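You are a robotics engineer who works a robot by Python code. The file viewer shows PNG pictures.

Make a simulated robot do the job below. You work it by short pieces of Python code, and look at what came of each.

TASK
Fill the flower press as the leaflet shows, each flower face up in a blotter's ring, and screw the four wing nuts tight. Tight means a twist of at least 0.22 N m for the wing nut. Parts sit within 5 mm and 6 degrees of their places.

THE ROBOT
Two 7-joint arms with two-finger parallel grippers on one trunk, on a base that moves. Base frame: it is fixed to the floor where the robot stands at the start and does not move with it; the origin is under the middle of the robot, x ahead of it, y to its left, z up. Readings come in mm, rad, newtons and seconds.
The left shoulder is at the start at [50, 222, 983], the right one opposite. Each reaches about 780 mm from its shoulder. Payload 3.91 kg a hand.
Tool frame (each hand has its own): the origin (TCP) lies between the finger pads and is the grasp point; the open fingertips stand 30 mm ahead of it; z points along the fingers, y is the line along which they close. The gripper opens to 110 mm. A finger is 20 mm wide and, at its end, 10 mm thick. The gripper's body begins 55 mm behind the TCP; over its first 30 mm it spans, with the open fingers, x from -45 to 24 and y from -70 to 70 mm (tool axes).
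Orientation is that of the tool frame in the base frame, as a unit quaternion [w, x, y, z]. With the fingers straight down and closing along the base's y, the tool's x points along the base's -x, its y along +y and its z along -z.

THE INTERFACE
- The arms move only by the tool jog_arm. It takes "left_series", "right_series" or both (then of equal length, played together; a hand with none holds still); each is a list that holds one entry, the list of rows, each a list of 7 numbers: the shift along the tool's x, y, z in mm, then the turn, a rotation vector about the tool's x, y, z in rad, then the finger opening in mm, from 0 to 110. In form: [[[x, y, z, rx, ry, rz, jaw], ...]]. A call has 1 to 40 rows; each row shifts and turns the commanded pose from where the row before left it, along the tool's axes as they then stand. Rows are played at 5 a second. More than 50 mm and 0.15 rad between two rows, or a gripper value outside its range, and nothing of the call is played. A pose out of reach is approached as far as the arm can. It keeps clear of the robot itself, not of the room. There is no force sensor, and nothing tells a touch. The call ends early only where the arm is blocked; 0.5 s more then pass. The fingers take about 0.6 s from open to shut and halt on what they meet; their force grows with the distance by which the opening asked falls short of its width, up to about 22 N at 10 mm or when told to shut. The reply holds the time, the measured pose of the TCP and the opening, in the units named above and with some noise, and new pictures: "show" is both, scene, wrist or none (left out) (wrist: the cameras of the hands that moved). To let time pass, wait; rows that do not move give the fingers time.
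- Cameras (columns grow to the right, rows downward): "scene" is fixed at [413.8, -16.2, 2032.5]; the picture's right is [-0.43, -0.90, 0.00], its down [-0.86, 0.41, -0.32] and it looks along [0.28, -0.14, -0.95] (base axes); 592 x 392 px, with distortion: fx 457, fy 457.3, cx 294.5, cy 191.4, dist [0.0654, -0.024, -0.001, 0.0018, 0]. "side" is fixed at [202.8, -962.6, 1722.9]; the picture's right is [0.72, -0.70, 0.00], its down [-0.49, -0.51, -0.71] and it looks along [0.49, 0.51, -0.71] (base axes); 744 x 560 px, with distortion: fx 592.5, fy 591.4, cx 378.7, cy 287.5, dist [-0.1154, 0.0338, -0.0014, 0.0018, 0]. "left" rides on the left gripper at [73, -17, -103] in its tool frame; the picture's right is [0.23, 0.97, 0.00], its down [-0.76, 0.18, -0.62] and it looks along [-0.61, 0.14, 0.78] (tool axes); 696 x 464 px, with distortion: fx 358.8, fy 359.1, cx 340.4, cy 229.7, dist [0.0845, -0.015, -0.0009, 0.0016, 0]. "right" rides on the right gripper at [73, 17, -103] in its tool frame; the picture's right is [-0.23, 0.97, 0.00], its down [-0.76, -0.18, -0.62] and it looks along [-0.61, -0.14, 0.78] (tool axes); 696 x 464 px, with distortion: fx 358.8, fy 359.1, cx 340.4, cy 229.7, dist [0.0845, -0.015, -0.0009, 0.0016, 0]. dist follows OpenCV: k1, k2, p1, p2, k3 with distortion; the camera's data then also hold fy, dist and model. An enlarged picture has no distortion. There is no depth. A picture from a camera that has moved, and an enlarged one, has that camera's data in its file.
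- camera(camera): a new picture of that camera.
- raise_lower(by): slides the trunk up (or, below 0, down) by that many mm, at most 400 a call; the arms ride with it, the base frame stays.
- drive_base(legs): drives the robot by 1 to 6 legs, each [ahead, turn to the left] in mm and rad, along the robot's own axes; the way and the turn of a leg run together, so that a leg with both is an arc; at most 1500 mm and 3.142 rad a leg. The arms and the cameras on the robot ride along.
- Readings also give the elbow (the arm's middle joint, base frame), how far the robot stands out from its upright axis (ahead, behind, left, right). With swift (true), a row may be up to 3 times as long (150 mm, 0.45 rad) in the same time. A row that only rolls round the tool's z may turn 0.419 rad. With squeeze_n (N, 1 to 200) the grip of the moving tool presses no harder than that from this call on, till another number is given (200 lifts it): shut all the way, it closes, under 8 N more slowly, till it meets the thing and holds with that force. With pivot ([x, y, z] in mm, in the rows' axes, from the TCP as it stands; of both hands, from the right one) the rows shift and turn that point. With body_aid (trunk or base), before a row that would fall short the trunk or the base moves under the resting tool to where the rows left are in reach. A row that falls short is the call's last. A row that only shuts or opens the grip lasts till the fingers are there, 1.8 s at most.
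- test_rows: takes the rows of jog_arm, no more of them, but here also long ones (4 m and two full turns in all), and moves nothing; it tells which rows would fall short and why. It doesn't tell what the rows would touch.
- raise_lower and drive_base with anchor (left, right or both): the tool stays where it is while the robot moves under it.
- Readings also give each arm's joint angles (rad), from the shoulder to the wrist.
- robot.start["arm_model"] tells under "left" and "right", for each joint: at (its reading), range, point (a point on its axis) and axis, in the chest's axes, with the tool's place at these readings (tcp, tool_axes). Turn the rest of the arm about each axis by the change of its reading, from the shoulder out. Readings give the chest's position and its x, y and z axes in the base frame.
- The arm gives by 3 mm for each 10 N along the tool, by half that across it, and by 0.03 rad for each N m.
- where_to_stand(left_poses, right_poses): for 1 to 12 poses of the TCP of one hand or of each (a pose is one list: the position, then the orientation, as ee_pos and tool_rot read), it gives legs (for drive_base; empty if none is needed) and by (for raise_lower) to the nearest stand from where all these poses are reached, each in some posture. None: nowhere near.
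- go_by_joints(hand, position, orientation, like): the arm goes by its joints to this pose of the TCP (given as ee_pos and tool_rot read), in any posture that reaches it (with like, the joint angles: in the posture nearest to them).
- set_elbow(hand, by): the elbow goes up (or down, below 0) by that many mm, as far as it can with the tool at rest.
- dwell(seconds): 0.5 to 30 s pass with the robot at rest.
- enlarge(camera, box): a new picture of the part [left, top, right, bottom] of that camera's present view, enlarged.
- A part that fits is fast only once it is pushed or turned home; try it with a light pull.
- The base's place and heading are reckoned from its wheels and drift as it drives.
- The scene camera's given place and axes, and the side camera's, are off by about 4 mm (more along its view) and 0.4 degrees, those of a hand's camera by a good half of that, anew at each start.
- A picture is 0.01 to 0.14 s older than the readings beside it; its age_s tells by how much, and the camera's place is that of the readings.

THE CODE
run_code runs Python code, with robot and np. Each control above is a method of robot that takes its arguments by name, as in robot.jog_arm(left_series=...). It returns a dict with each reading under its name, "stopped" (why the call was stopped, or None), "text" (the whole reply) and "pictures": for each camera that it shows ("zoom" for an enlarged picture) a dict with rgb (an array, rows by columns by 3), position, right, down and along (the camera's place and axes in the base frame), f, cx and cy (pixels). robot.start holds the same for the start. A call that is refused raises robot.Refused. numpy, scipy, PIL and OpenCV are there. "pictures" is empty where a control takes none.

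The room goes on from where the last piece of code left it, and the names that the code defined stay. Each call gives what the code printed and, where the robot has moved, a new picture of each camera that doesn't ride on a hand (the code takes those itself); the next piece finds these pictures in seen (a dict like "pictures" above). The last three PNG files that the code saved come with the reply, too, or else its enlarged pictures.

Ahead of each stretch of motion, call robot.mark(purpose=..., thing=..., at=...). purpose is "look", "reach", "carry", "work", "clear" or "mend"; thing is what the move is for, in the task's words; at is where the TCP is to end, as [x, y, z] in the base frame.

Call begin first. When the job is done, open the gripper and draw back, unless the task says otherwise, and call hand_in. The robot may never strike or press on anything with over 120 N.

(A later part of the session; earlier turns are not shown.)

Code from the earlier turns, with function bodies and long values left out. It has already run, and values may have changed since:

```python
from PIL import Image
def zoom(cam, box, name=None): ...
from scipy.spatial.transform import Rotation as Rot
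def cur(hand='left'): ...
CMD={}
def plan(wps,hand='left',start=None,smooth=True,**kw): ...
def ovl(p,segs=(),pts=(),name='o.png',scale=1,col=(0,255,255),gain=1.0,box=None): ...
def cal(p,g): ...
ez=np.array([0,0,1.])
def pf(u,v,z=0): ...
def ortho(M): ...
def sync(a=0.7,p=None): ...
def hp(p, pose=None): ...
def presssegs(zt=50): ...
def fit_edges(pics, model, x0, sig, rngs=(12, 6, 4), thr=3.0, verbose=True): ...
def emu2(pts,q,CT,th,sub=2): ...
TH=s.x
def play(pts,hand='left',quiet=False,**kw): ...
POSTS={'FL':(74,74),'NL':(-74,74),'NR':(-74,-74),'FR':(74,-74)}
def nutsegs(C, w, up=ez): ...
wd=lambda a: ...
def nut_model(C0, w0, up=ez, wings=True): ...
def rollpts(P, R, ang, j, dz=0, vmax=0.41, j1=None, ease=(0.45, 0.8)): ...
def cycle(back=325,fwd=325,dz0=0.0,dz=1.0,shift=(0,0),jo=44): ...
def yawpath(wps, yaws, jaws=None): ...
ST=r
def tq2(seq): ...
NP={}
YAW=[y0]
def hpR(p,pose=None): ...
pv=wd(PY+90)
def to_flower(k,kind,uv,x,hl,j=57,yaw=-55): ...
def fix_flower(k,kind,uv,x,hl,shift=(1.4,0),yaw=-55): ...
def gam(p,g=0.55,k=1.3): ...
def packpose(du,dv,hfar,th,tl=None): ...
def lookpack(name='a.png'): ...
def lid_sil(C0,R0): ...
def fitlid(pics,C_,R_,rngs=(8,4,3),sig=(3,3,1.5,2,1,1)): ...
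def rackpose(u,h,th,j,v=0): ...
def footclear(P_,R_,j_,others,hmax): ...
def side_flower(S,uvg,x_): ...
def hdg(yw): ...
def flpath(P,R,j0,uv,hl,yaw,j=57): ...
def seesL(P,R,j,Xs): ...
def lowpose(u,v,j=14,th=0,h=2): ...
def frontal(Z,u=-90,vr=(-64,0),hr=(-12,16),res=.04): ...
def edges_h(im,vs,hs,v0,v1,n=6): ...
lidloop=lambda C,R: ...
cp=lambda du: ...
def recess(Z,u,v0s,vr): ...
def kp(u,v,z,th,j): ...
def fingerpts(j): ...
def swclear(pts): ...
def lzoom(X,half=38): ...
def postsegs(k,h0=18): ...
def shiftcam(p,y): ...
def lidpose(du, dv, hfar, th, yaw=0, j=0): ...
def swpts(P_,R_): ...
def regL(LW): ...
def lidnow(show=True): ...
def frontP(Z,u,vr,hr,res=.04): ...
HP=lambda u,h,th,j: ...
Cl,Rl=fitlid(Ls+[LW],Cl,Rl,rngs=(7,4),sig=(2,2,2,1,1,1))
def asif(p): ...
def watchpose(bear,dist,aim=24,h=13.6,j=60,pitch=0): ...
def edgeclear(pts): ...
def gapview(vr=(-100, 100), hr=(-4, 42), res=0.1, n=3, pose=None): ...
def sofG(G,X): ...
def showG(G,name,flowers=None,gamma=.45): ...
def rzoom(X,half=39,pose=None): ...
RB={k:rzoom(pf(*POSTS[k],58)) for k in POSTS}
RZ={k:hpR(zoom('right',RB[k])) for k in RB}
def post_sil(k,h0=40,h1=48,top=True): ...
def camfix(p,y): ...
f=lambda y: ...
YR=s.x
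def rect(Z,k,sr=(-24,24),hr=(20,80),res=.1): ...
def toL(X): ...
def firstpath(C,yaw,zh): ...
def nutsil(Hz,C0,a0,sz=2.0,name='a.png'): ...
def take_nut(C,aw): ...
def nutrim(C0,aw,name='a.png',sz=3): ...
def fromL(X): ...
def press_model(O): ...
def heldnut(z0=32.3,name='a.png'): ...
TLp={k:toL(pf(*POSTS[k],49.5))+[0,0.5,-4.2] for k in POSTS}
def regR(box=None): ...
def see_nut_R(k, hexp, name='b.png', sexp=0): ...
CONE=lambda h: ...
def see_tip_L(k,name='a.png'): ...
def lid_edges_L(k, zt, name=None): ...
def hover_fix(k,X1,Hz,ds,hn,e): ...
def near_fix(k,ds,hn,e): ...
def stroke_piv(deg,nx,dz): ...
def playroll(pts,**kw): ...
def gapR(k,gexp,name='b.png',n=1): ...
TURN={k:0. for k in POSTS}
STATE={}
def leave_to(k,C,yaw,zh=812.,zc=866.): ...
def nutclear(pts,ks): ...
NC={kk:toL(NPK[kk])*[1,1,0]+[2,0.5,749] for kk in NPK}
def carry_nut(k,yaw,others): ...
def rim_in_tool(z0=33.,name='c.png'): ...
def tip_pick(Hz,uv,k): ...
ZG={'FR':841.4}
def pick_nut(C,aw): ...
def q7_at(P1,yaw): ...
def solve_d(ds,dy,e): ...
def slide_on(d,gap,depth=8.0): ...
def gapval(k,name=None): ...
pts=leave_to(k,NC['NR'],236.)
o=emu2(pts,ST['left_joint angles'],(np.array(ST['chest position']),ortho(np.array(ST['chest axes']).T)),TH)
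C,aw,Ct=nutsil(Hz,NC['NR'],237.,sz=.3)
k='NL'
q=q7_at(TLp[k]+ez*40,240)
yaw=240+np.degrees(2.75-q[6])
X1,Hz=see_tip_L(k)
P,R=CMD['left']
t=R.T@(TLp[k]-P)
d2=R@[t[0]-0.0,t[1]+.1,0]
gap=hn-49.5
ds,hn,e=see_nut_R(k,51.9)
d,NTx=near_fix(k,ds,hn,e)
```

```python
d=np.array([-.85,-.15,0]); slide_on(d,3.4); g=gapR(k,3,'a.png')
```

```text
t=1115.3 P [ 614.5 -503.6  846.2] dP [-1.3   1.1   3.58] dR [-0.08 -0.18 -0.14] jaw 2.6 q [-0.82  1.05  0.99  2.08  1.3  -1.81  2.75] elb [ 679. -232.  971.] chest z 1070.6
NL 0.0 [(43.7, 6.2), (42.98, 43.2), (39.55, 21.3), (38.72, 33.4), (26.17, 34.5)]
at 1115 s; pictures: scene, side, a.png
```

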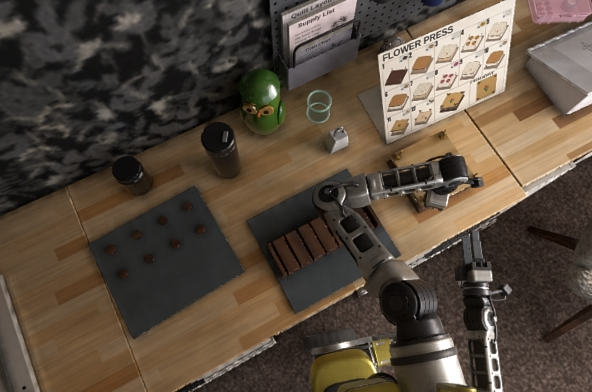

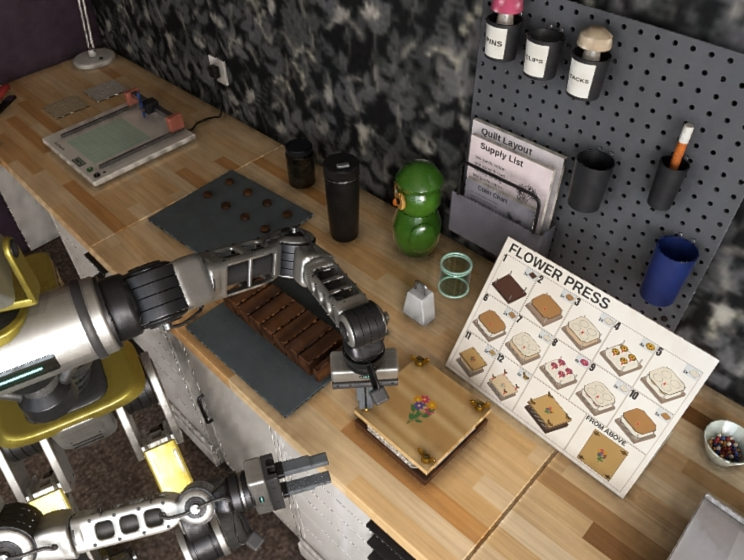

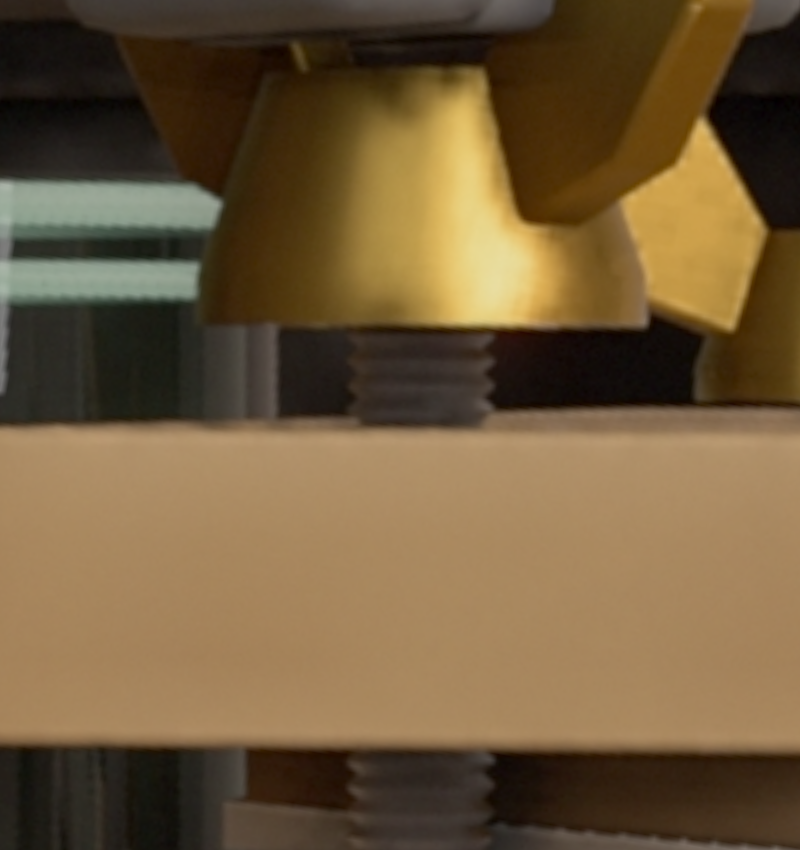

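```python
pts,N=stroke_piv(317,0.1,0.3); print(tq2(pts)); NP[k]=N*[1,1,0]
playroll(pts); YAW[0]-=317; TURN[k]+=317
gapR(k,3.3,'a.png')
P,R=CMD['left']; sh=(NP[k]-P)[:2]
pts=cycle(shift=sh,dz0=-1.8,fwd=0)[:-1]; print(tq2(pts)); playroll(pts); YAW[0]+=325
gapR(k,3.3,'b.png')
```

```text
every row is in reach
t=1118.7 P [ 615.7 -504.5  845.7] dP [-0.01  0.25  3.38] dR [-0.24 -0.15 -0.  ] jaw 2.6 q [-0.94  1.08  1.04  2.08  1.33 -1.74 -2.77] elb [ 683. -226.  990.] chest z 1071.9
NL 317.0 [(43.79, 4.1), (42.14, 57.7), (39.58, 25.0), (38.74, 40.8), (26.17, 41.5)]
every row is in reach
t=1122.8 P [ 615.3 -504.4  845.9] dP [-0.51  0.44  1.78] dR [ 0.14 -0.08  0.01] jaw 44.4 q [-0.72  1.02  0.94  2.08  1.26 -1.87  2.88] elb [ 671. -235.  953.] chest z 1070.6
NL 317.0 [(42.33, 42.3), (39.75, 20.0), (38.94, 31.6), (26.35, 36.0), (24.06, 7.3)]
at 1123 s; pictures: scene, side, a.png, b.png
```

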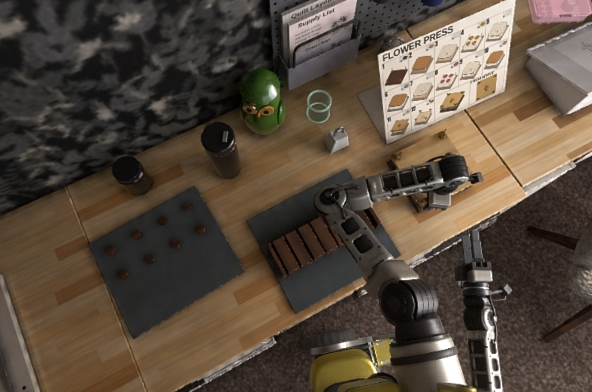

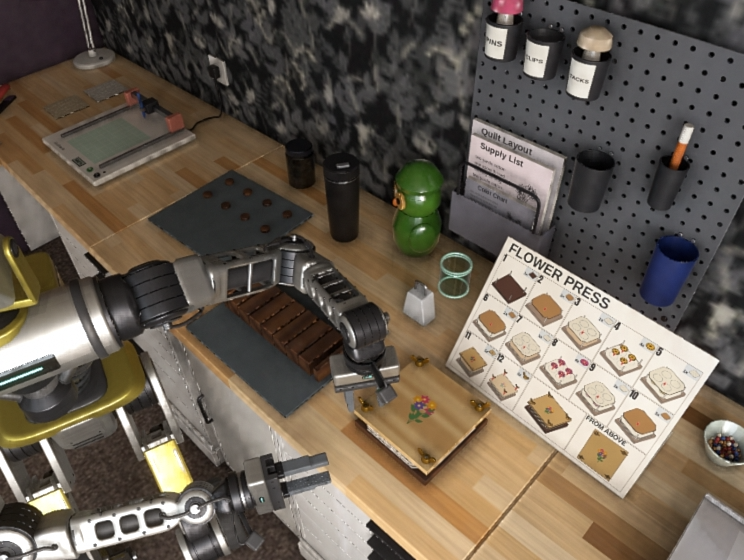

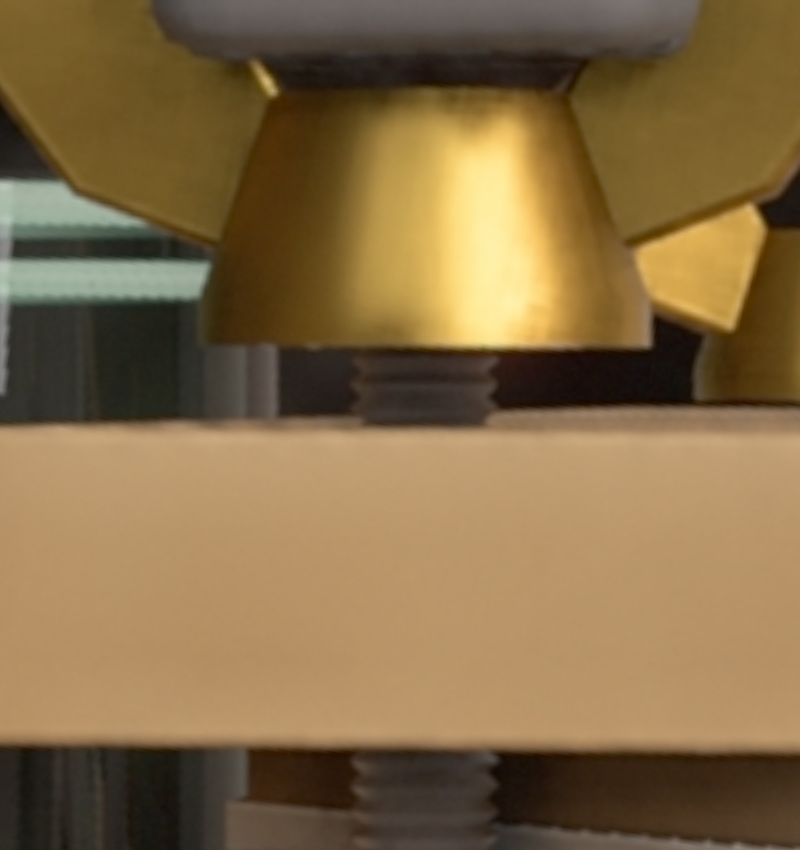

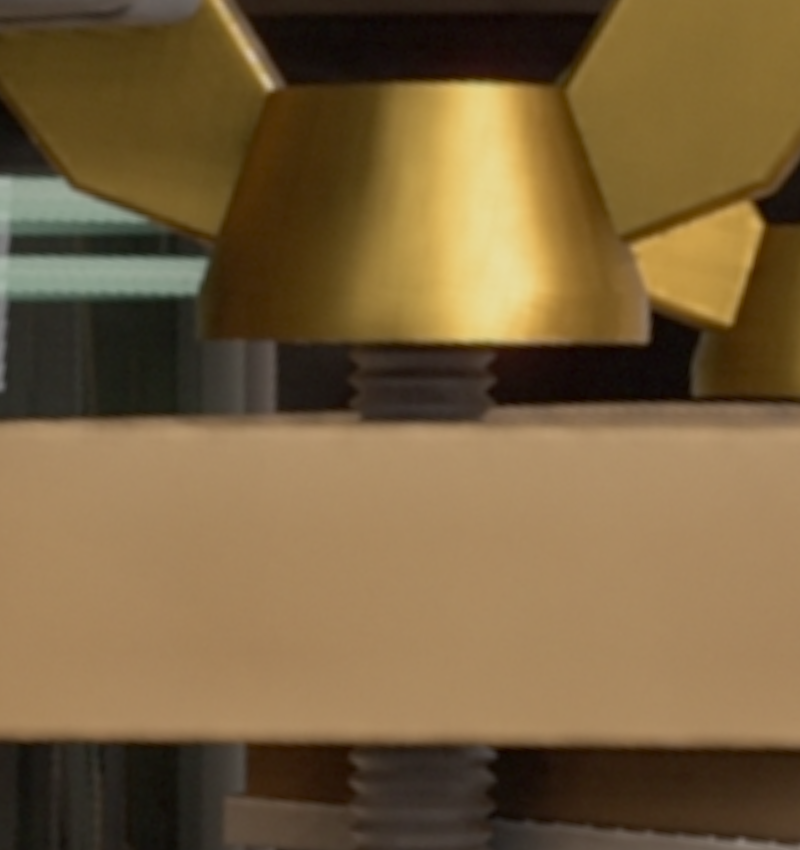

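```python
P,R=CMD['left']
pts=[(P,R,0)]+rollpts(P,R,np.radians(325),0,dz=0.9); playroll(pts); YAW[0]-=325; TURN[k]+=360
g=gapR(k,2.3,None); assert ST['left_opening']<4 and abs(g[0][[a[0]>40.3 and a[1]>20 for a in g[0]].index(True)][0]-41.3)<.6
pts=cycle(dz0=0.1,dz=0.9); playroll(pts); TURN[k]+=360
g=gapR(k,1.3,'a.png'); assert ST['left_opening']<4
```

```text
t=1126.8 P [ 616.3 -505.3  843.8] dP [ 0.49 -0.46  0.58] dR [ 0.   -0.06 -0.  ] jaw 2.5 q [-0.94  1.09  1.04  2.08  1.34 -1.74 -2.76] elb [ 681. -227.  990.] chest z 1070.2
NL 677.0 [(41.3, 48.9), (39.73, 21.2), (38.93, 36.1), (26.34, 35.4), (24.03, 7.8)]
t=1135.0 P [ 615.  -504.7  842.8] dP [-0.81  0.14  0.58] dR [ 0.24  0.03 -0.16] jaw 2.5 q [-0.9   1.07  1.02  2.08  1.33 -1.77 -2.77] elb [ 684. -227.  981.] chest z 1070.8
NL 1037.0 [(41.3, 7.4), (40.06, 40.5), (39.51, 20.2), (38.67, 41.8), (26.09, 36.8)]
at 1135 s; pictures: scene, side, a.png
```

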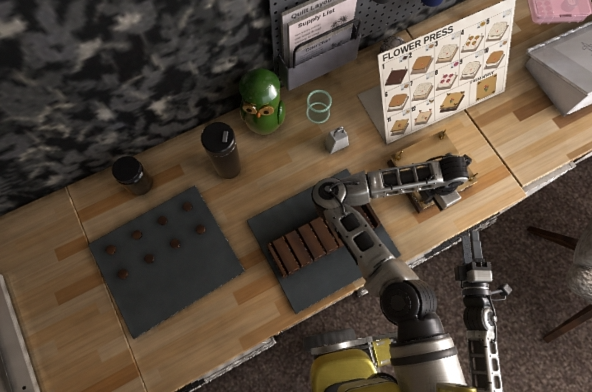

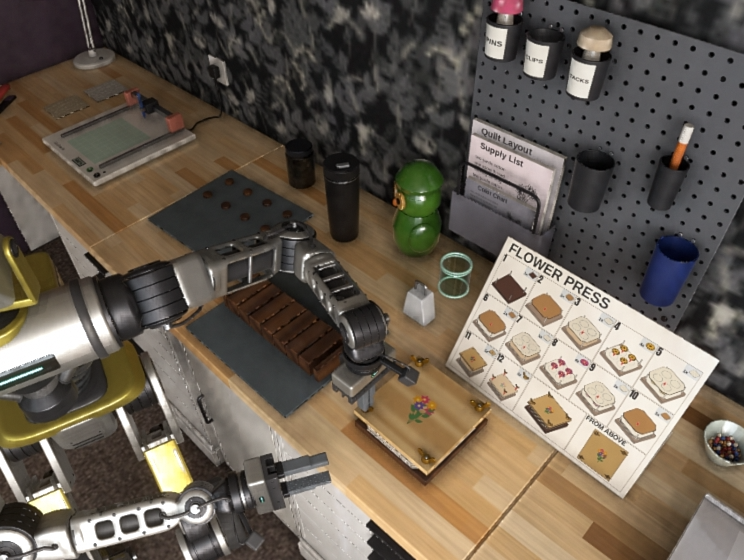

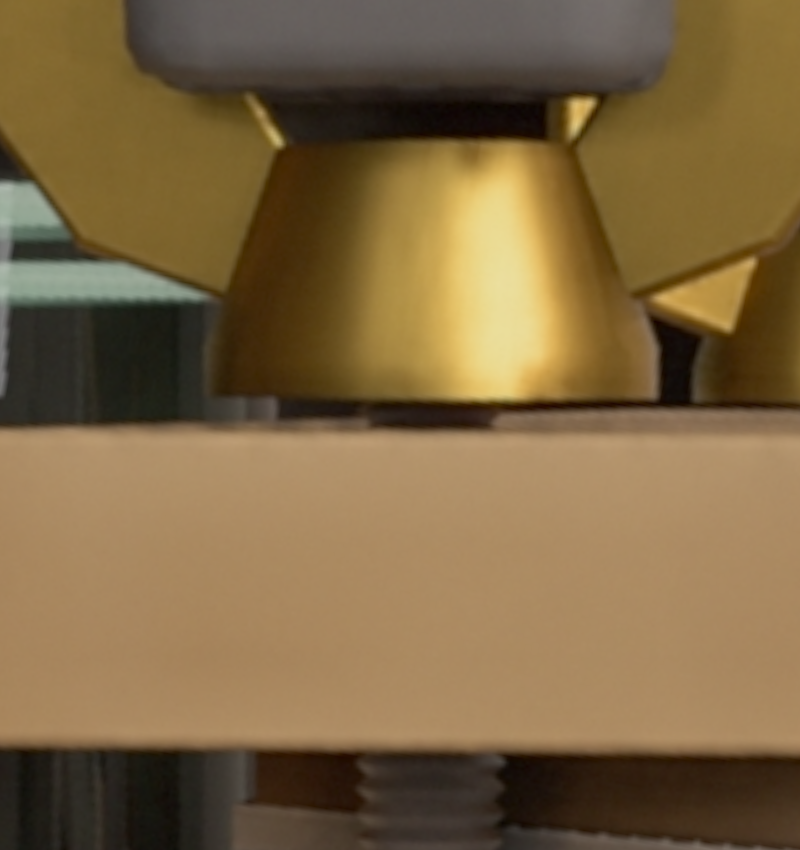

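```python
pts=cycle(dz0=0.1,dz=0.9); playroll(pts); TURN[k]+=360
gapR(k,.3,None); 
def allgaps():
    for kk in('FR','FL','NR'): gapR(kk,.5,None)
allgaps()
pts=cycle(back=145,fwd=0,dz0=0.3)[:-1]; P1,R1,_=pts[-1]
pts+=[(P1,R1,3)]+rollpts(P1,R1,np.radians(35),3,dz=.1,vmax=.25,ease=(.7,)); playroll(pts); TURN[k]+=70; YAW[0]+=145-35
allgaps()
```

```text
t=1143.0 P [ 615.7 -505.   841.3] dP [-0.11 -0.16  0.08] dR [ 0.16 -0.05 -0.33] jaw 2.5 q [-0.94  1.08  1.03  2.08  1.33 -1.74 -2.77] elb [ 682. -229.  988.] chest z 1071.1
NL 1397.0 [(41.04, 4.7), (40.41, 7.6), (39.46, 14.7), (38.86, 43.8), (26.26, 41.8)]
FR 1036.0 [(40.22, 9.9), (39.33, 67.5), (38.87, 63.6), (38.06, 8.7), (37.48, 19.2)]
FL 1042.0 [(40.46, 5.3), (39.84, 27.4), (39.31, 29.2), (37.88, 21.0), (37.11, 3.1)]
NR 1219.0 [(43.7, 13.7), (39.74, 11.3), (39.05, 23.7), (38.45, 53.2), (26.04, 42.5)]
t=1147.8 P [ 616.2 -505.   840.9] dP [ 0.39 -0.16  0.08] dR [ 0.08  0.02 -0.16] jaw 3.4 q [-0.79  1.03  0.96  2.08  1.28 -1.82 -0.87] elb [ 679. -230.  964.] chest z 1071.2
FR 1036.0 [(40.25, 10.4), (39.38, 60.5), (38.92, 55.5), (37.56, 20.5), (36.77, 4.0)]
FL 1042.0 [(42.03, 3.8), (39.89, 25.2), (39.35, 29.3), (37.96, 20.4), (37.18, 3.6)]
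NR 1219.0 [(43.76, 12.8), (39.07, 20.4), (38.51, 50.6), (26.09, 41.2), (24.16, 12.6)]
at 1148 s; pictures: scene, side, 1833_zoom.png, 1834_zoom.png, 1835_zoom.png
```

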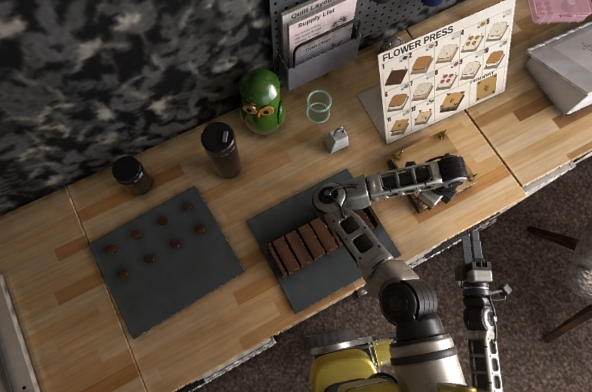

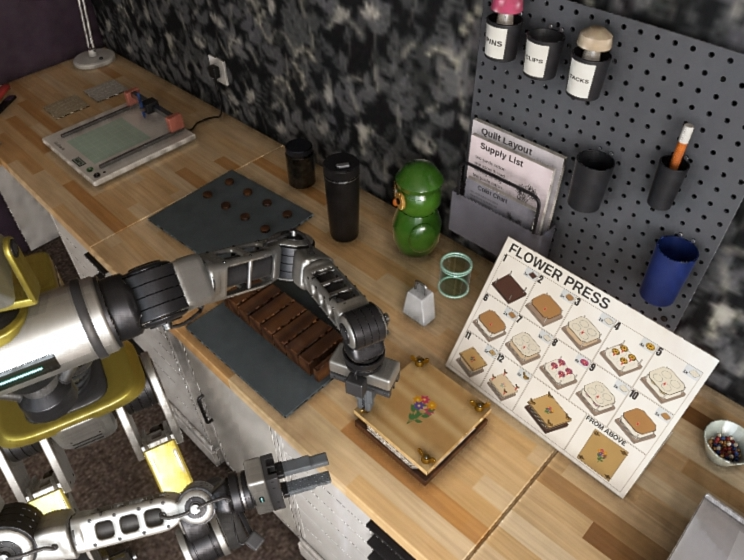

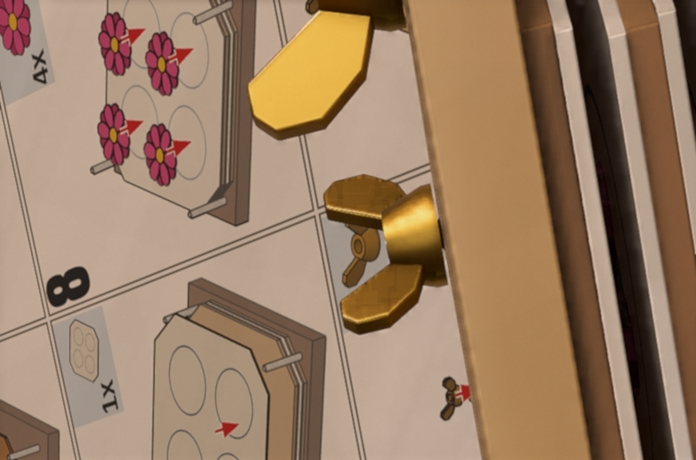

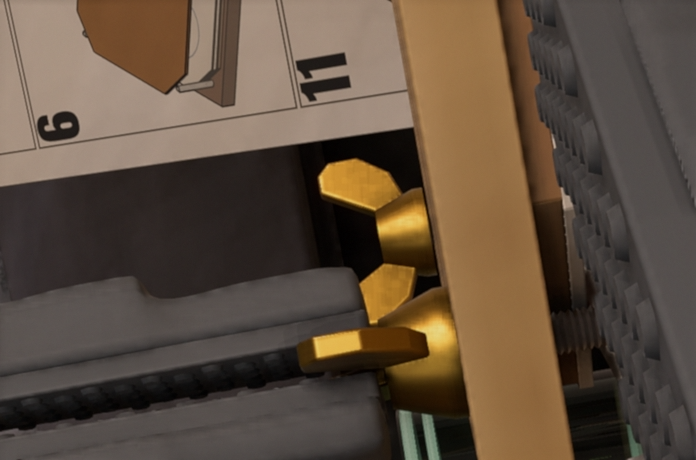

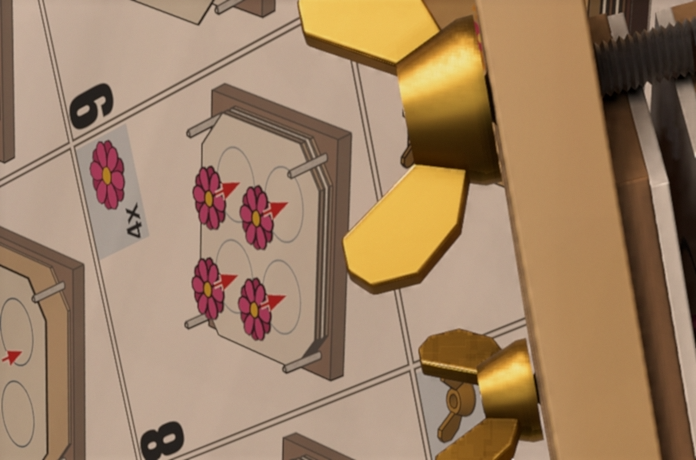

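```python
def turn(k,deg,j=3,dz=None,vmax=.25,quiet=True):
    P,R=CMD['left']; r=playroll(rollpts(P,R,np.radians(deg),j,dz=deg/360 if dz is None else dz,vmax=vmax,ease=(.7,)),quiet=True); TURN[k]+=deg; YAW[0]-=deg
    Pm,Rm=cur(); lag=np.degrees(Rot.from_matrix(Rm@CMD['left'][1].T).as_rotvec())[2]
    TL.append((r['time_s'],k,TURN[k],r['left_opening'],lag,(Pm-CMD['left'][0])[2])); print(r['time_s'],k,TURN[k],'opening',r['left_opening'],'lag',round(lag,2),'dP',(Pm-CMD['left'][0]).round(1),'q7',r['left_joint angles'][6]); return r['left_opening']
TL=[]
turn('NL',35); allgaps(); im,ss,hs=gapval('FR','a.png')
```

```text
1149.0 NL 1502.0 opening 3.6 lag -0.29 dP [-0.3  0.6  0.6] q7 -1.477
FR 1036.0 [(40.29, 10.2), (39.37, 61.7), (38.87, 55.3), (37.5, 19.6), (36.72, 4.4)]
FL 1042.0 [(40.55, 4.2), (39.86, 28.7), (39.23, 36.0), (37.83, 22.8), (37.02, 4.1)]
NR 1219.0 [(43.71, 11.8), (39.05, 18.6), (38.49, 50.3), (26.04, 40.8), (24.16, 13.6)]
at 1149 s; pictures: scene, side, a.png
```

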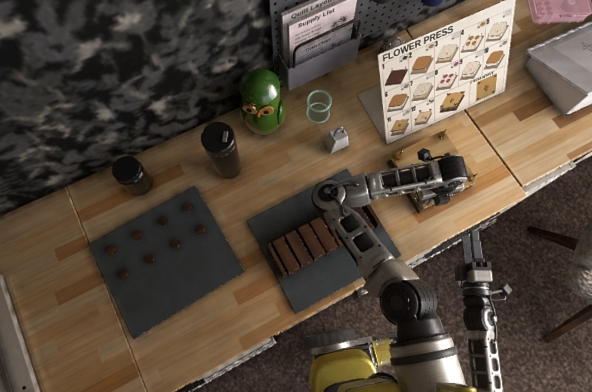

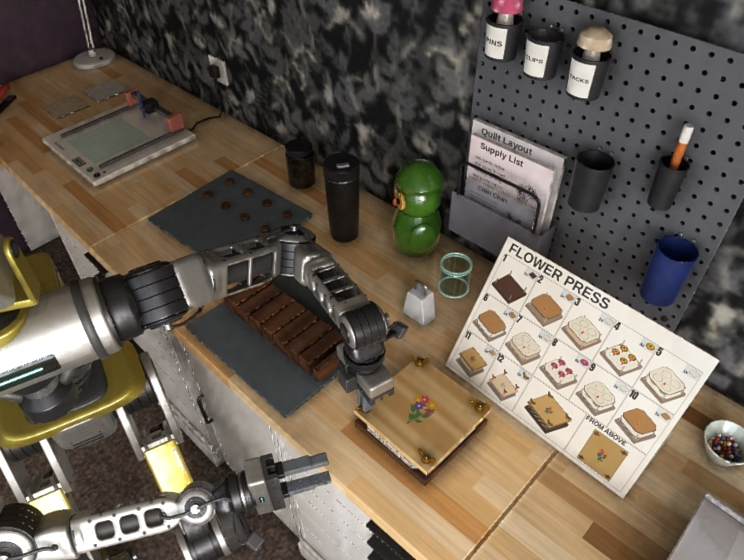

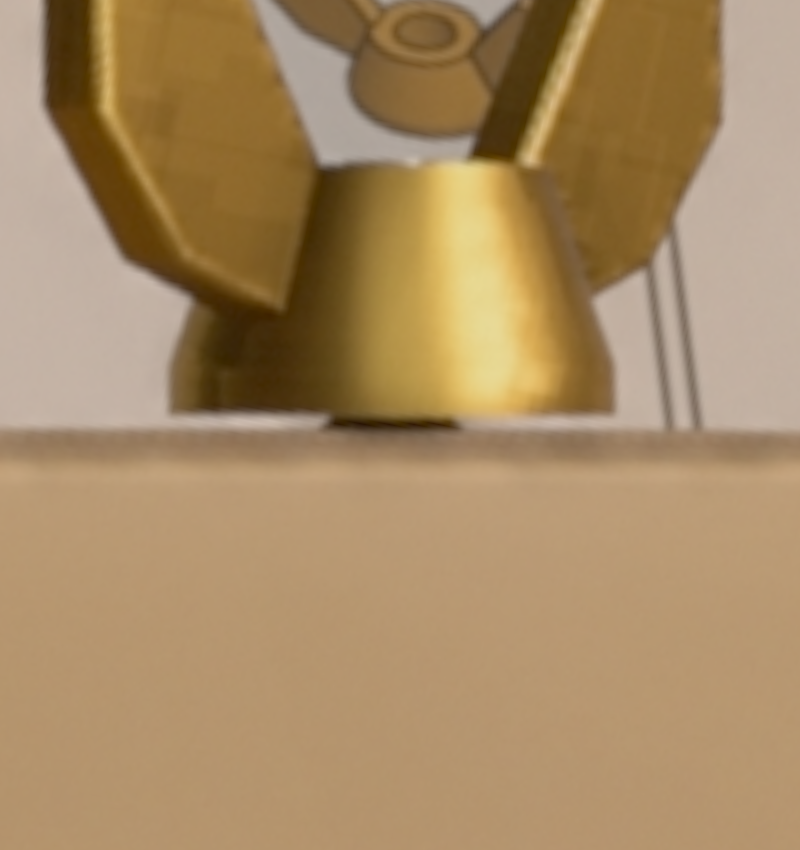

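```python
turn('NL',35); allgaps(); gapR('NL',0,'a.png')
```

```text
1150.2 NL 1537.0 opening 3.6 lag 0.03 dP [-0.4  0.3  0.9] q7 -2.072
FR 1036.0 [(40.33, 9.4), (39.68, 55.4), (39.17, 48.8), (37.86, 19.6), (37.04, 3.8)]
FL 1042.0 [(41.68, 2.8), (40.12, 23.3), (39.46, 32.1), (38.1, 19.2), (37.28, 3.9)]
NR 1219.0 [(44.02, 11.6), (39.35, 17.2), (38.73, 48.7), (26.29, 39.9), (24.32, 10.5)]
NL 1537.0 [(40.47, 10.0), (39.56, 13.6), (39.05, 44.1), (26.36, 44.3), (24.05, 9.2)]
at 1150 s; pictures: scene, side, a.png
```

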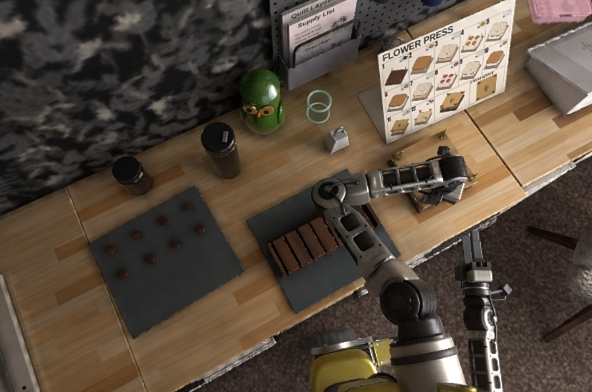

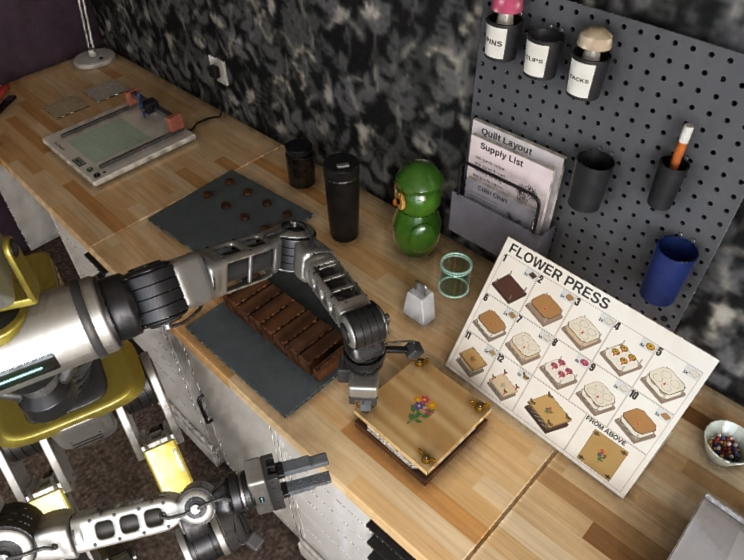

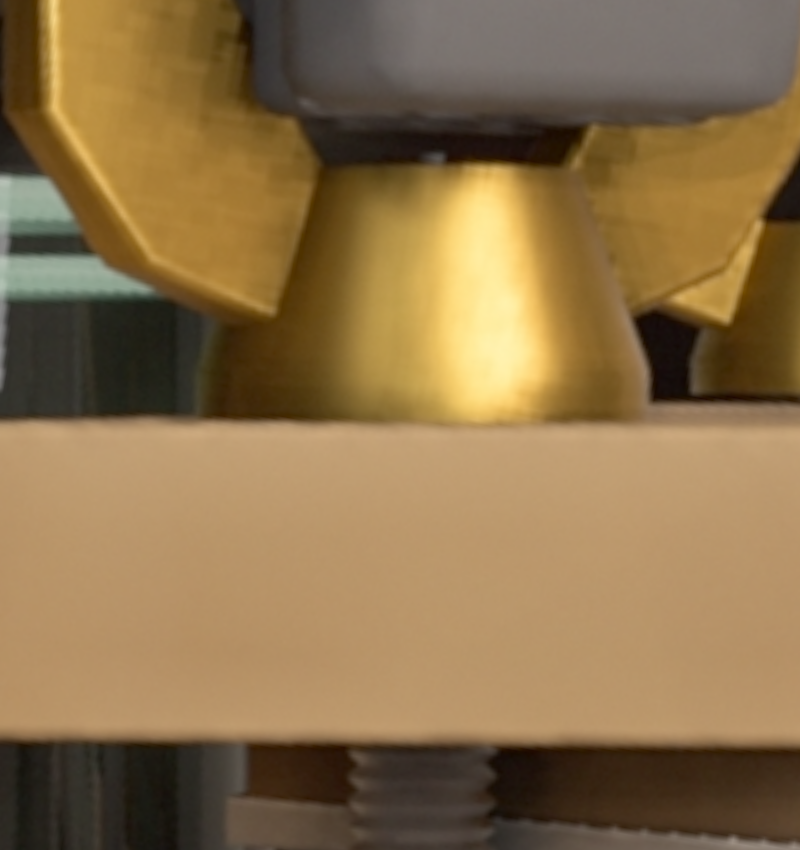

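```python
turn('NL',40); allgaps()
ZG['NL']=841.0
def curq(): return ST['left_joint angles'],(np.array(ST['chest position']),ortho(np.array(ST['chest axes']).T))
def hop_pts(k2,yaw,zg,jo=24,zc=866.,start=None,y0=None,lift=True):
    P,R=start if start else CMD['left']; y0=YAW[0] if y0 is None else y0
    first=[(P,R,jo),(P+ez*7,R,jo),(P+ez*16,R,jo)]; P1=first[-1][0]; Ph=np.array([*NP[k2][:2],zg+15]); d=(Ph-P1)*[1,1,0]; z=lambda q,h:np.array([q[0],q[1],h])
    wps=[z(P1+d*.1,zc-4),z(P1+d*.5,zc),z(P1+d*.9,zc-4),Ph]
    pts=first+plan(yawpath(wps,[y0+(yaw-y0)*f for f in(.16,.5,.84,1)],[jo]*4),start=first[-1],v=48,w=.42,acc=20)
    R1=pts[-1][1]; return pts+[(Ph-ez*8,R1,jo),(Ph-ez*13,R1,jo),(Ph-ez*15,R1,jo)]
print(STATE,NP,YAW)
yawFR=STATE['FR']['yaw']+325
pts=hop_pts('FR',yawFR,841.2,jo=26); print(len(pts),tq2(pts))
o=emu2(pts,*curq(),TH)
for (q_,E,W_,e_),p_ in list(zip(o,pts))[::3]+[(o[-1],pts[-1])]: print(p_[0].round(),q_.round(2),E.round(),round(e_,1))
```

```text
1151.5 NL 1577.0 opening 3.6 lag -0.16 dP [-0.7  0.2  0.9] q7 -2.77
FR 1036.0 [(40.26, 8.9), (39.57, 49.9), (39.16, 44.6), (38.29, 6.9), (37.62, 18.4)]
FL 1042.0 [(45.82, 6.1), (39.95, 25.0), (39.32, 31.6), (38.37, 5.5), (37.67, 21.4)]
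NR 1219.0 [(39.85, 13.8), (39.16, 17.3), (38.55, 56.7), (26.13, 43.9), (24.21, 13.6)]
{'FL': {'P': array([ 764.3 , -499.32,  842.02]), 'yaw': np.float64(-58.51389216314459), 'turn': 1042.0, 'q7': -2.779}, 'FR': {'P': array([ 769.39, -645.82,  841.72]), 'yaw': -54.0, 'turn': 1036.0, 'q7': -2.801}, 'NR': {'P': array([ 621.79, -651.49,  841.4 ]), 'yaw': 96.56318243608865, 'turn': 1219.0, 'q7': 0.347}} {'NL': array([ 615.81, -504.84,    0.  ]), 'FL': array([ 764.3 , -499.33,    0.  ]), 'NR': array([ 621.79, -651.48,    0.  ]), 'FR': array([ 769.39, -645.82,    0.  ])} [-86.10833163375571]
23 every row is in reach
[ 616. -505.  841.] [-0.88  1.06  0.99  2.08  1.31 -1.76 -2.77] [ 681. -228.  980.] 0.0
[ 618. -507.  858.] [-0.83  1.07  1.02  2.07  1.33 -1.83 -2.61] [ 681. -234.  977.] 0.0
[ 638. -525.  863.] [-0.78  1.11  1.    1.96  1.33 -1.84 -1.54] [ 683. -249.  981.] 0.0
[ 674. -558.  866.] [-0.72  1.22  0.93  1.74  1.34 -1.79 -0.45] [ 687. -276.  998.] 0.0
[ 711. -593.  866.] [-0.65  1.35  0.8   1.48  1.38 -1.7   0.64] [ 689. -306. 1023.] 0.0
[ 747. -626.  863.] [-0.62  1.56  0.56  1.19  1.59 -1.51  1.71] [ 684. -344. 1069.] 0.0
[ 767. -644.  857.] [-0.77  1.75  0.43  0.98  1.87 -1.36  2.71] [ 670. -378. 1102.] 0.0
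[ 769. -646.  843.] [-0.82  1.78  0.37  0.95  1.97 -1.29  2.84] [ 665. -387. 1106.] 0.0
[ 769. -646.  841.] [-0.82  1.79  0.35  0.95  1.99 -1.28  2.84] [ 664. -388. 1107.] 0.0
at 1152 s; pictures: scene, side, 1850_zoom.png, 1851_zoom.png, 1852_zoom.png
```

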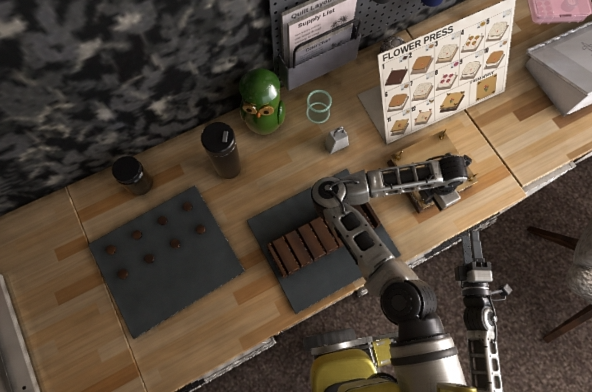

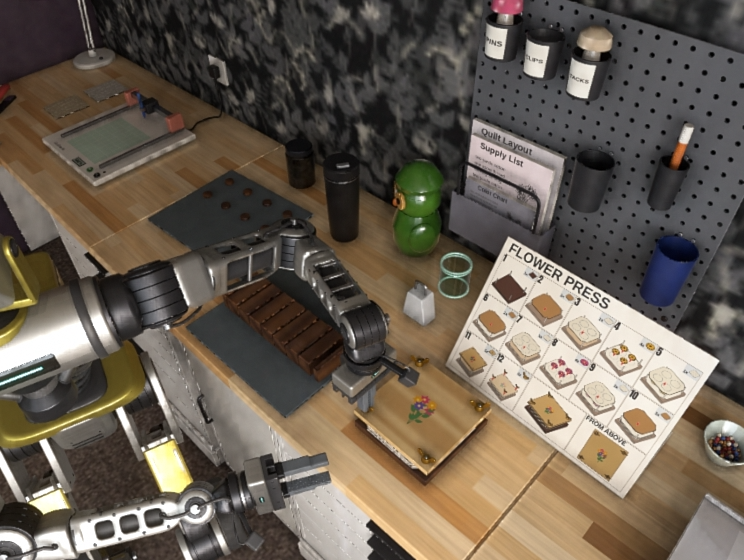

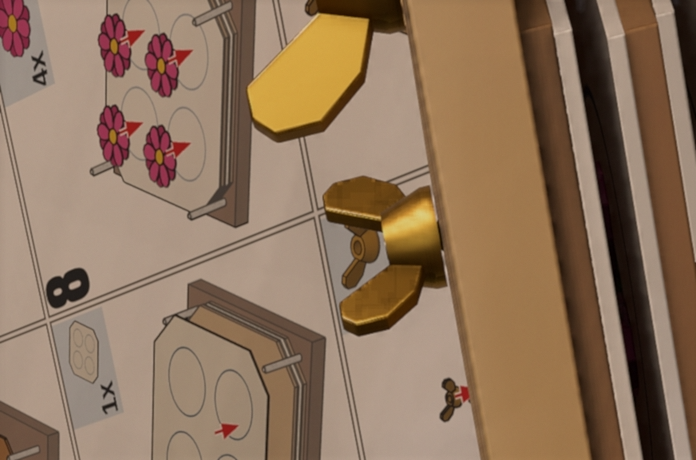

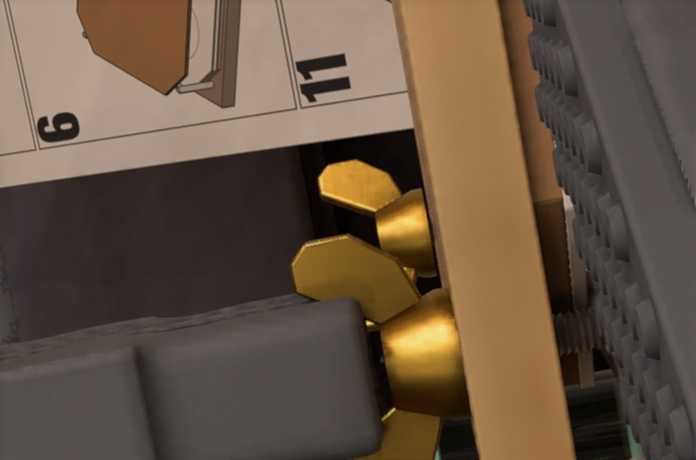

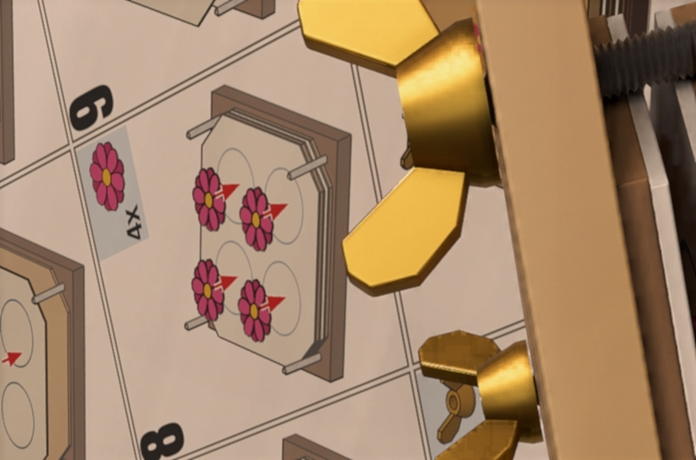

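```python
GP={}
def save_grip(k): GP[k]=dict(P=CMD['left'][0].copy(),yaw=YAW[0],q7=ST['left_joint angles'][6],zread=cur()[0][2],turn=TURN[k]); NP[k]=CMD['left'][0]*[1,1,0]
def hub_check(k,wdir,hh,name='a.png'):
    # height of the fingertips over the hub from the right camera, place of the hub from the hand camera
    P,R=CMD['left']; Hz=hp(zoom('left',(270,100,410,220))); z0=32.2+cur()[0][2]-ZG[k]; C0=P+R@[0,-.1,z0]; m0=nut_model(C0,wd(wdir))
    x=fit_edges([Hz],m0,[0,0,0,0],(3,3,.01,.01),rngs=(22,10,5,4),thr=1.0,verbose=False); a=R.T@(C0+x[:3]-P)
    x2=fit_edges([Hz],m0,x,(3,3,4,.01),rngs=(4,3),thr=1.0,verbose=False); b=R.T@(C0+x2[:3]-P)
    print('hub in tool',a.round(2),'free',b.round(2)); ovl(Hz,nutsegs(C0+x[:3],wd(wdir))[:40],name=name,gain=1.3,scale=1.2)
    Z=camfix(hpR(zoom('right',RB[k])),YR); im,ss,hs=rect(Z,k,(-24,24),(30,70),res=.05); Image.fromarray(np.clip(255*(im/255.)**.7,0,255).astype(np.uint8)).save('b.png')
    return a,b
save_grip('NL')
pts=hop_pts('FR',yawFR,842.2,jo=26)
robot.mark(purpose='mend',thing='wing nut',at=[float(v) for v in pts[-1][0]])
play(pts,swift=True); YAW[0]=yawFR; k='FR'
a,b=hub_check('FR',STATE['FR']['yaw'],0)
```

```text
t=1156.8 P [ 769.9 -646.7  843.7] dP [ 0.51 -0.88  1.5 ] dR [-0.08 -0.24 -0.03] jaw 25.9 q [-0.93  1.75  0.56  0.95  1.88 -1.33  2.86] elb [ 669. -384. 1096.] chest z 1071.1
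hub in tool [ 1.51 -0.1  34.5 ] free [ 1.1  -0.   35.31]
at 1157 s; pictures: scene, side, a.png, b.png
```

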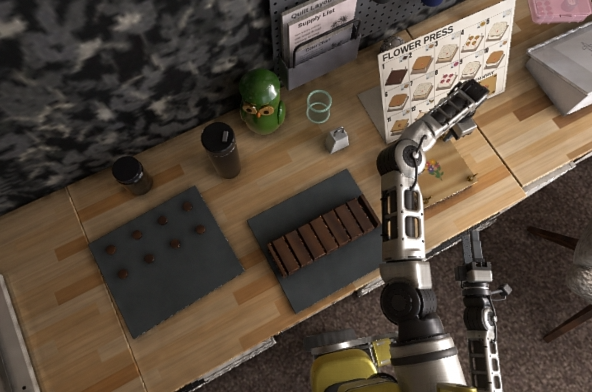

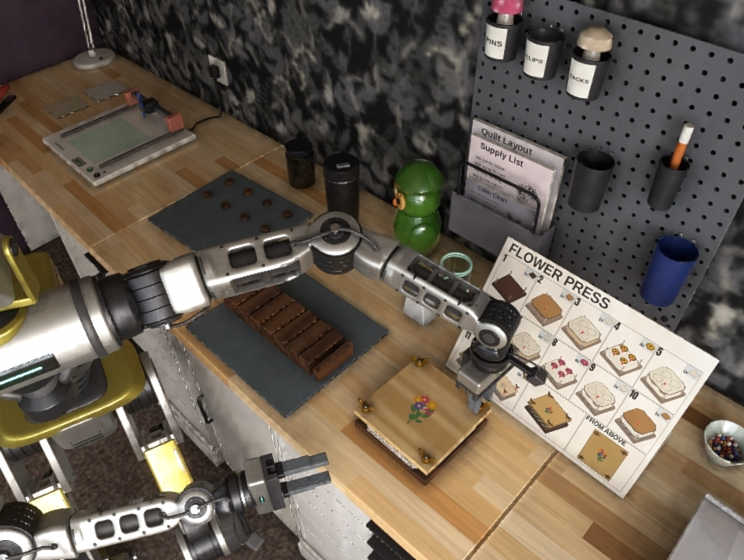

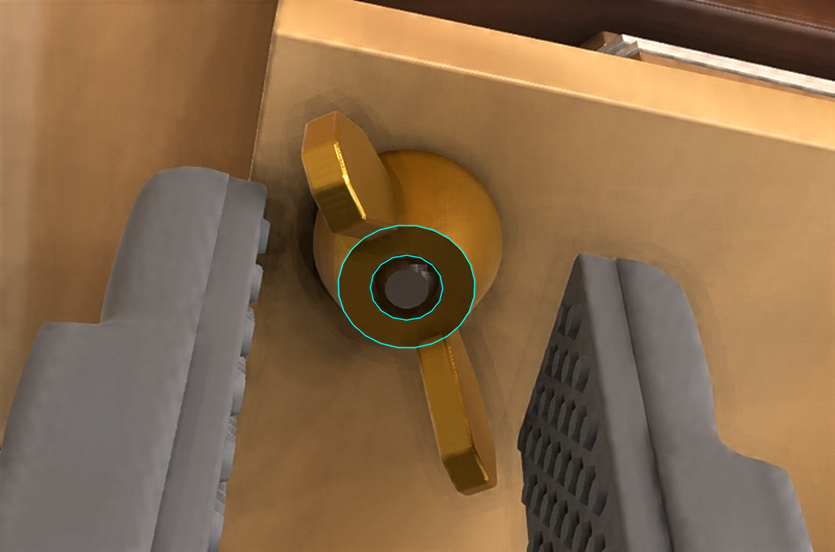

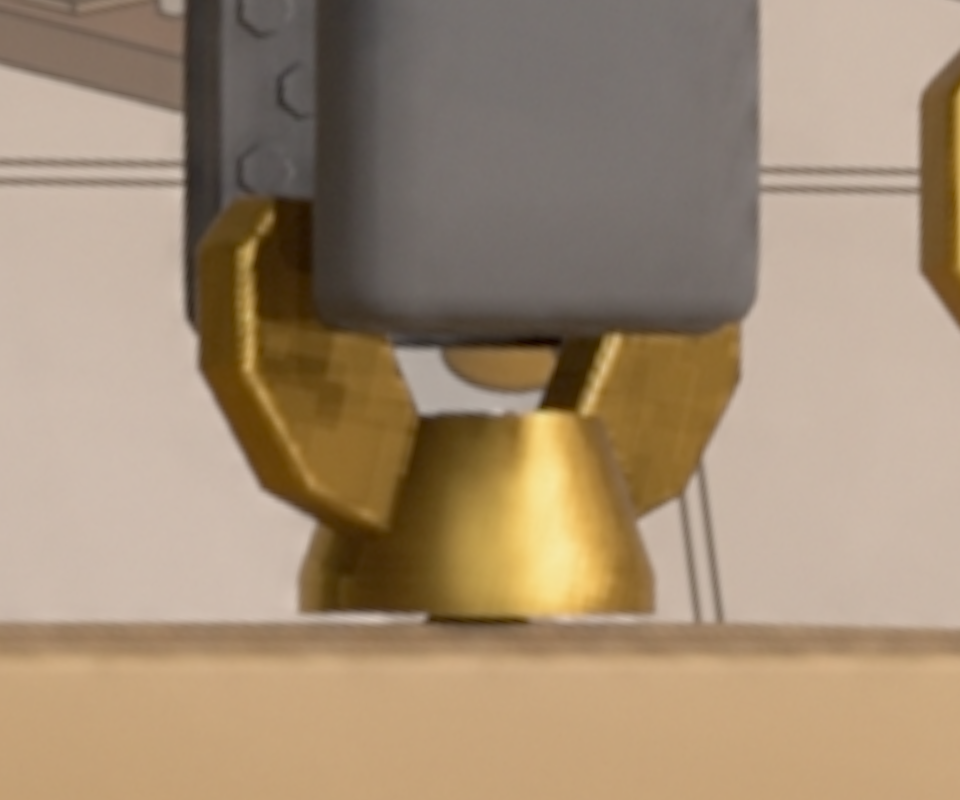

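```python
X0={'NL':1480.,'FR':1036+207.,'FL':1042+227.,'NR':1219+220.}
P,R=CMD['left']; P1=P+R@[1.4,0,2.2]
playroll([(P1,R,24),(P1,R,3)]+rollpts(P1,R,np.radians(185),3,dz=.5),quiet=False); TURN[k]+=35+185; YAW[0]-=185
print('x',TURN[k]-X0[k],'opening',ST['left_opening'])
def gaps2(ks=('FL','NR')):
    for kk in ks: gapR(kk,.5,None)
for i in range(3):
    if ST['left_opening']>6: break
    turn(k,45)
print('x',TURN[k]-X0[k]); gaps2()
```

```text
t=1159.8 P [ 769.3 -646.8  840.8] dP [-0.12  0.42  1.3 ] dR [ 0.    0.   -0.46] jaw 4.1 q [-0.92  1.76  0.52  0.95  1.91 -1.32 -0.38] elb [ 665. -386. 1096.] chest z 1068.6
x 13.0 opening 4.1
1161.0 FR 1301.0 opening 4.5 lag -0.29 dP [-0.3  0.3  1.4] q7 -1.169
1162.2 FR 1346.0 opening 4.1 lag -0.24 dP [-0.3  0.5  1.2] q7 -1.957
1163.4 FR 1391.0 opening 5.0 lag -0.03 dP [-0.1  0.4  1.3] q7 -2.738
x 148.0
FL 1042.0 [(45.78, 6.9), (39.86, 32.5), (39.03, 36.7), (37.56, 19.4), (36.79, 5.7)]
NR 1219.0 [(43.69, 13.4), (39.08, 13.6), (38.44, 17.5), (38.0, 50.1), (25.63, 38.0)]
at 1164 s; pictures: scene, side, 1863_zoom.png, 1864_zoom.png
```

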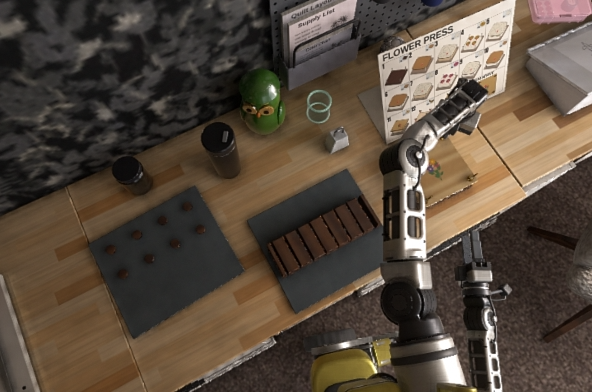

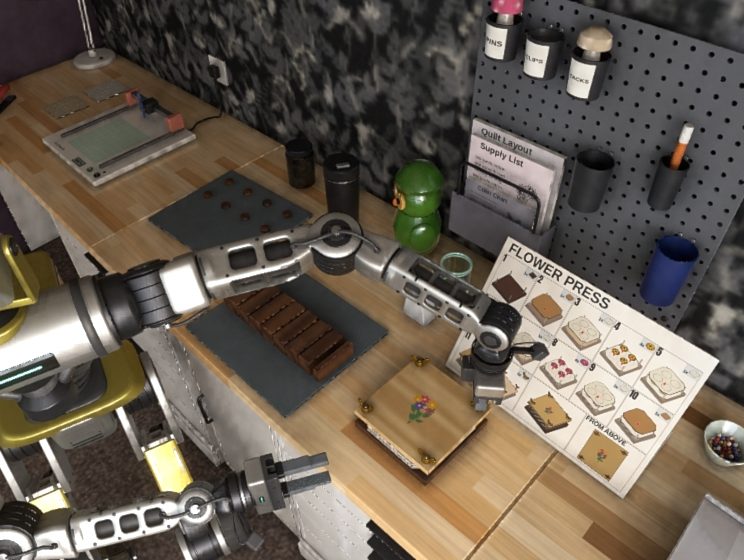

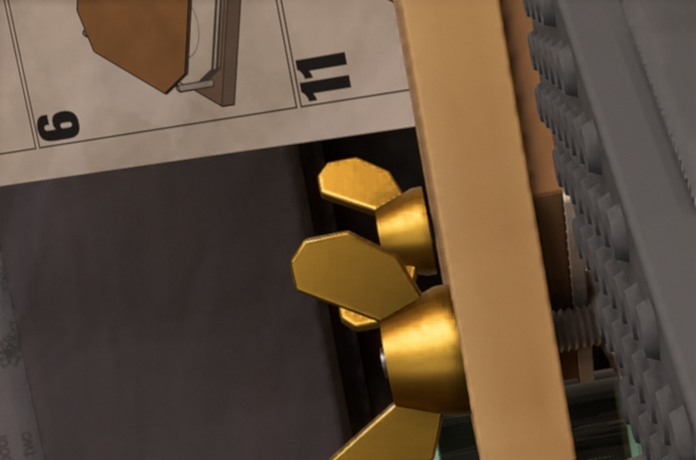

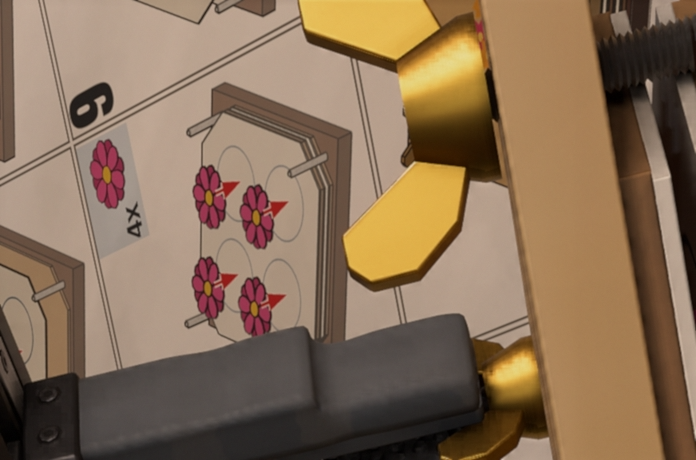

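```python
ims=[]
for kk in('NL','NR'):
    Z=camfix(hpR(zoom('right',rzoom(pf(*POSTS[kk],25)+pv*(-8 if kk=='NL' else 8)))),YR); im,ss,hs=rect(Z,kk,(-26,26),(-2,45),res=.11); ims.append(im)
    im0=rect(camfix(RZ[kk],YR),kk,(-26,26),(-2,45),res=.11)[0]; ims.append(im0)
o=np.vstack([np.hstack([ims[0],ims[2]]),np.hstack([ims[1],ims[3]])]); Image.fromarray(np.clip(255*(o/255.)**.6,0,255).astype(np.uint8)).save('a.png')
S=cal(zoom('side',[345,350,505,490]),'side'); ovl(S,presssegs(49.5)+lidloop(Cl,Rl),name='b.png',scale=1.3)
print(robot.camera(camera='left').keys())
```

```text
dict_keys(['stopped', 'text', 'taken', 'pictures'])
at 1169 s; pictures: a.png, b.png
```

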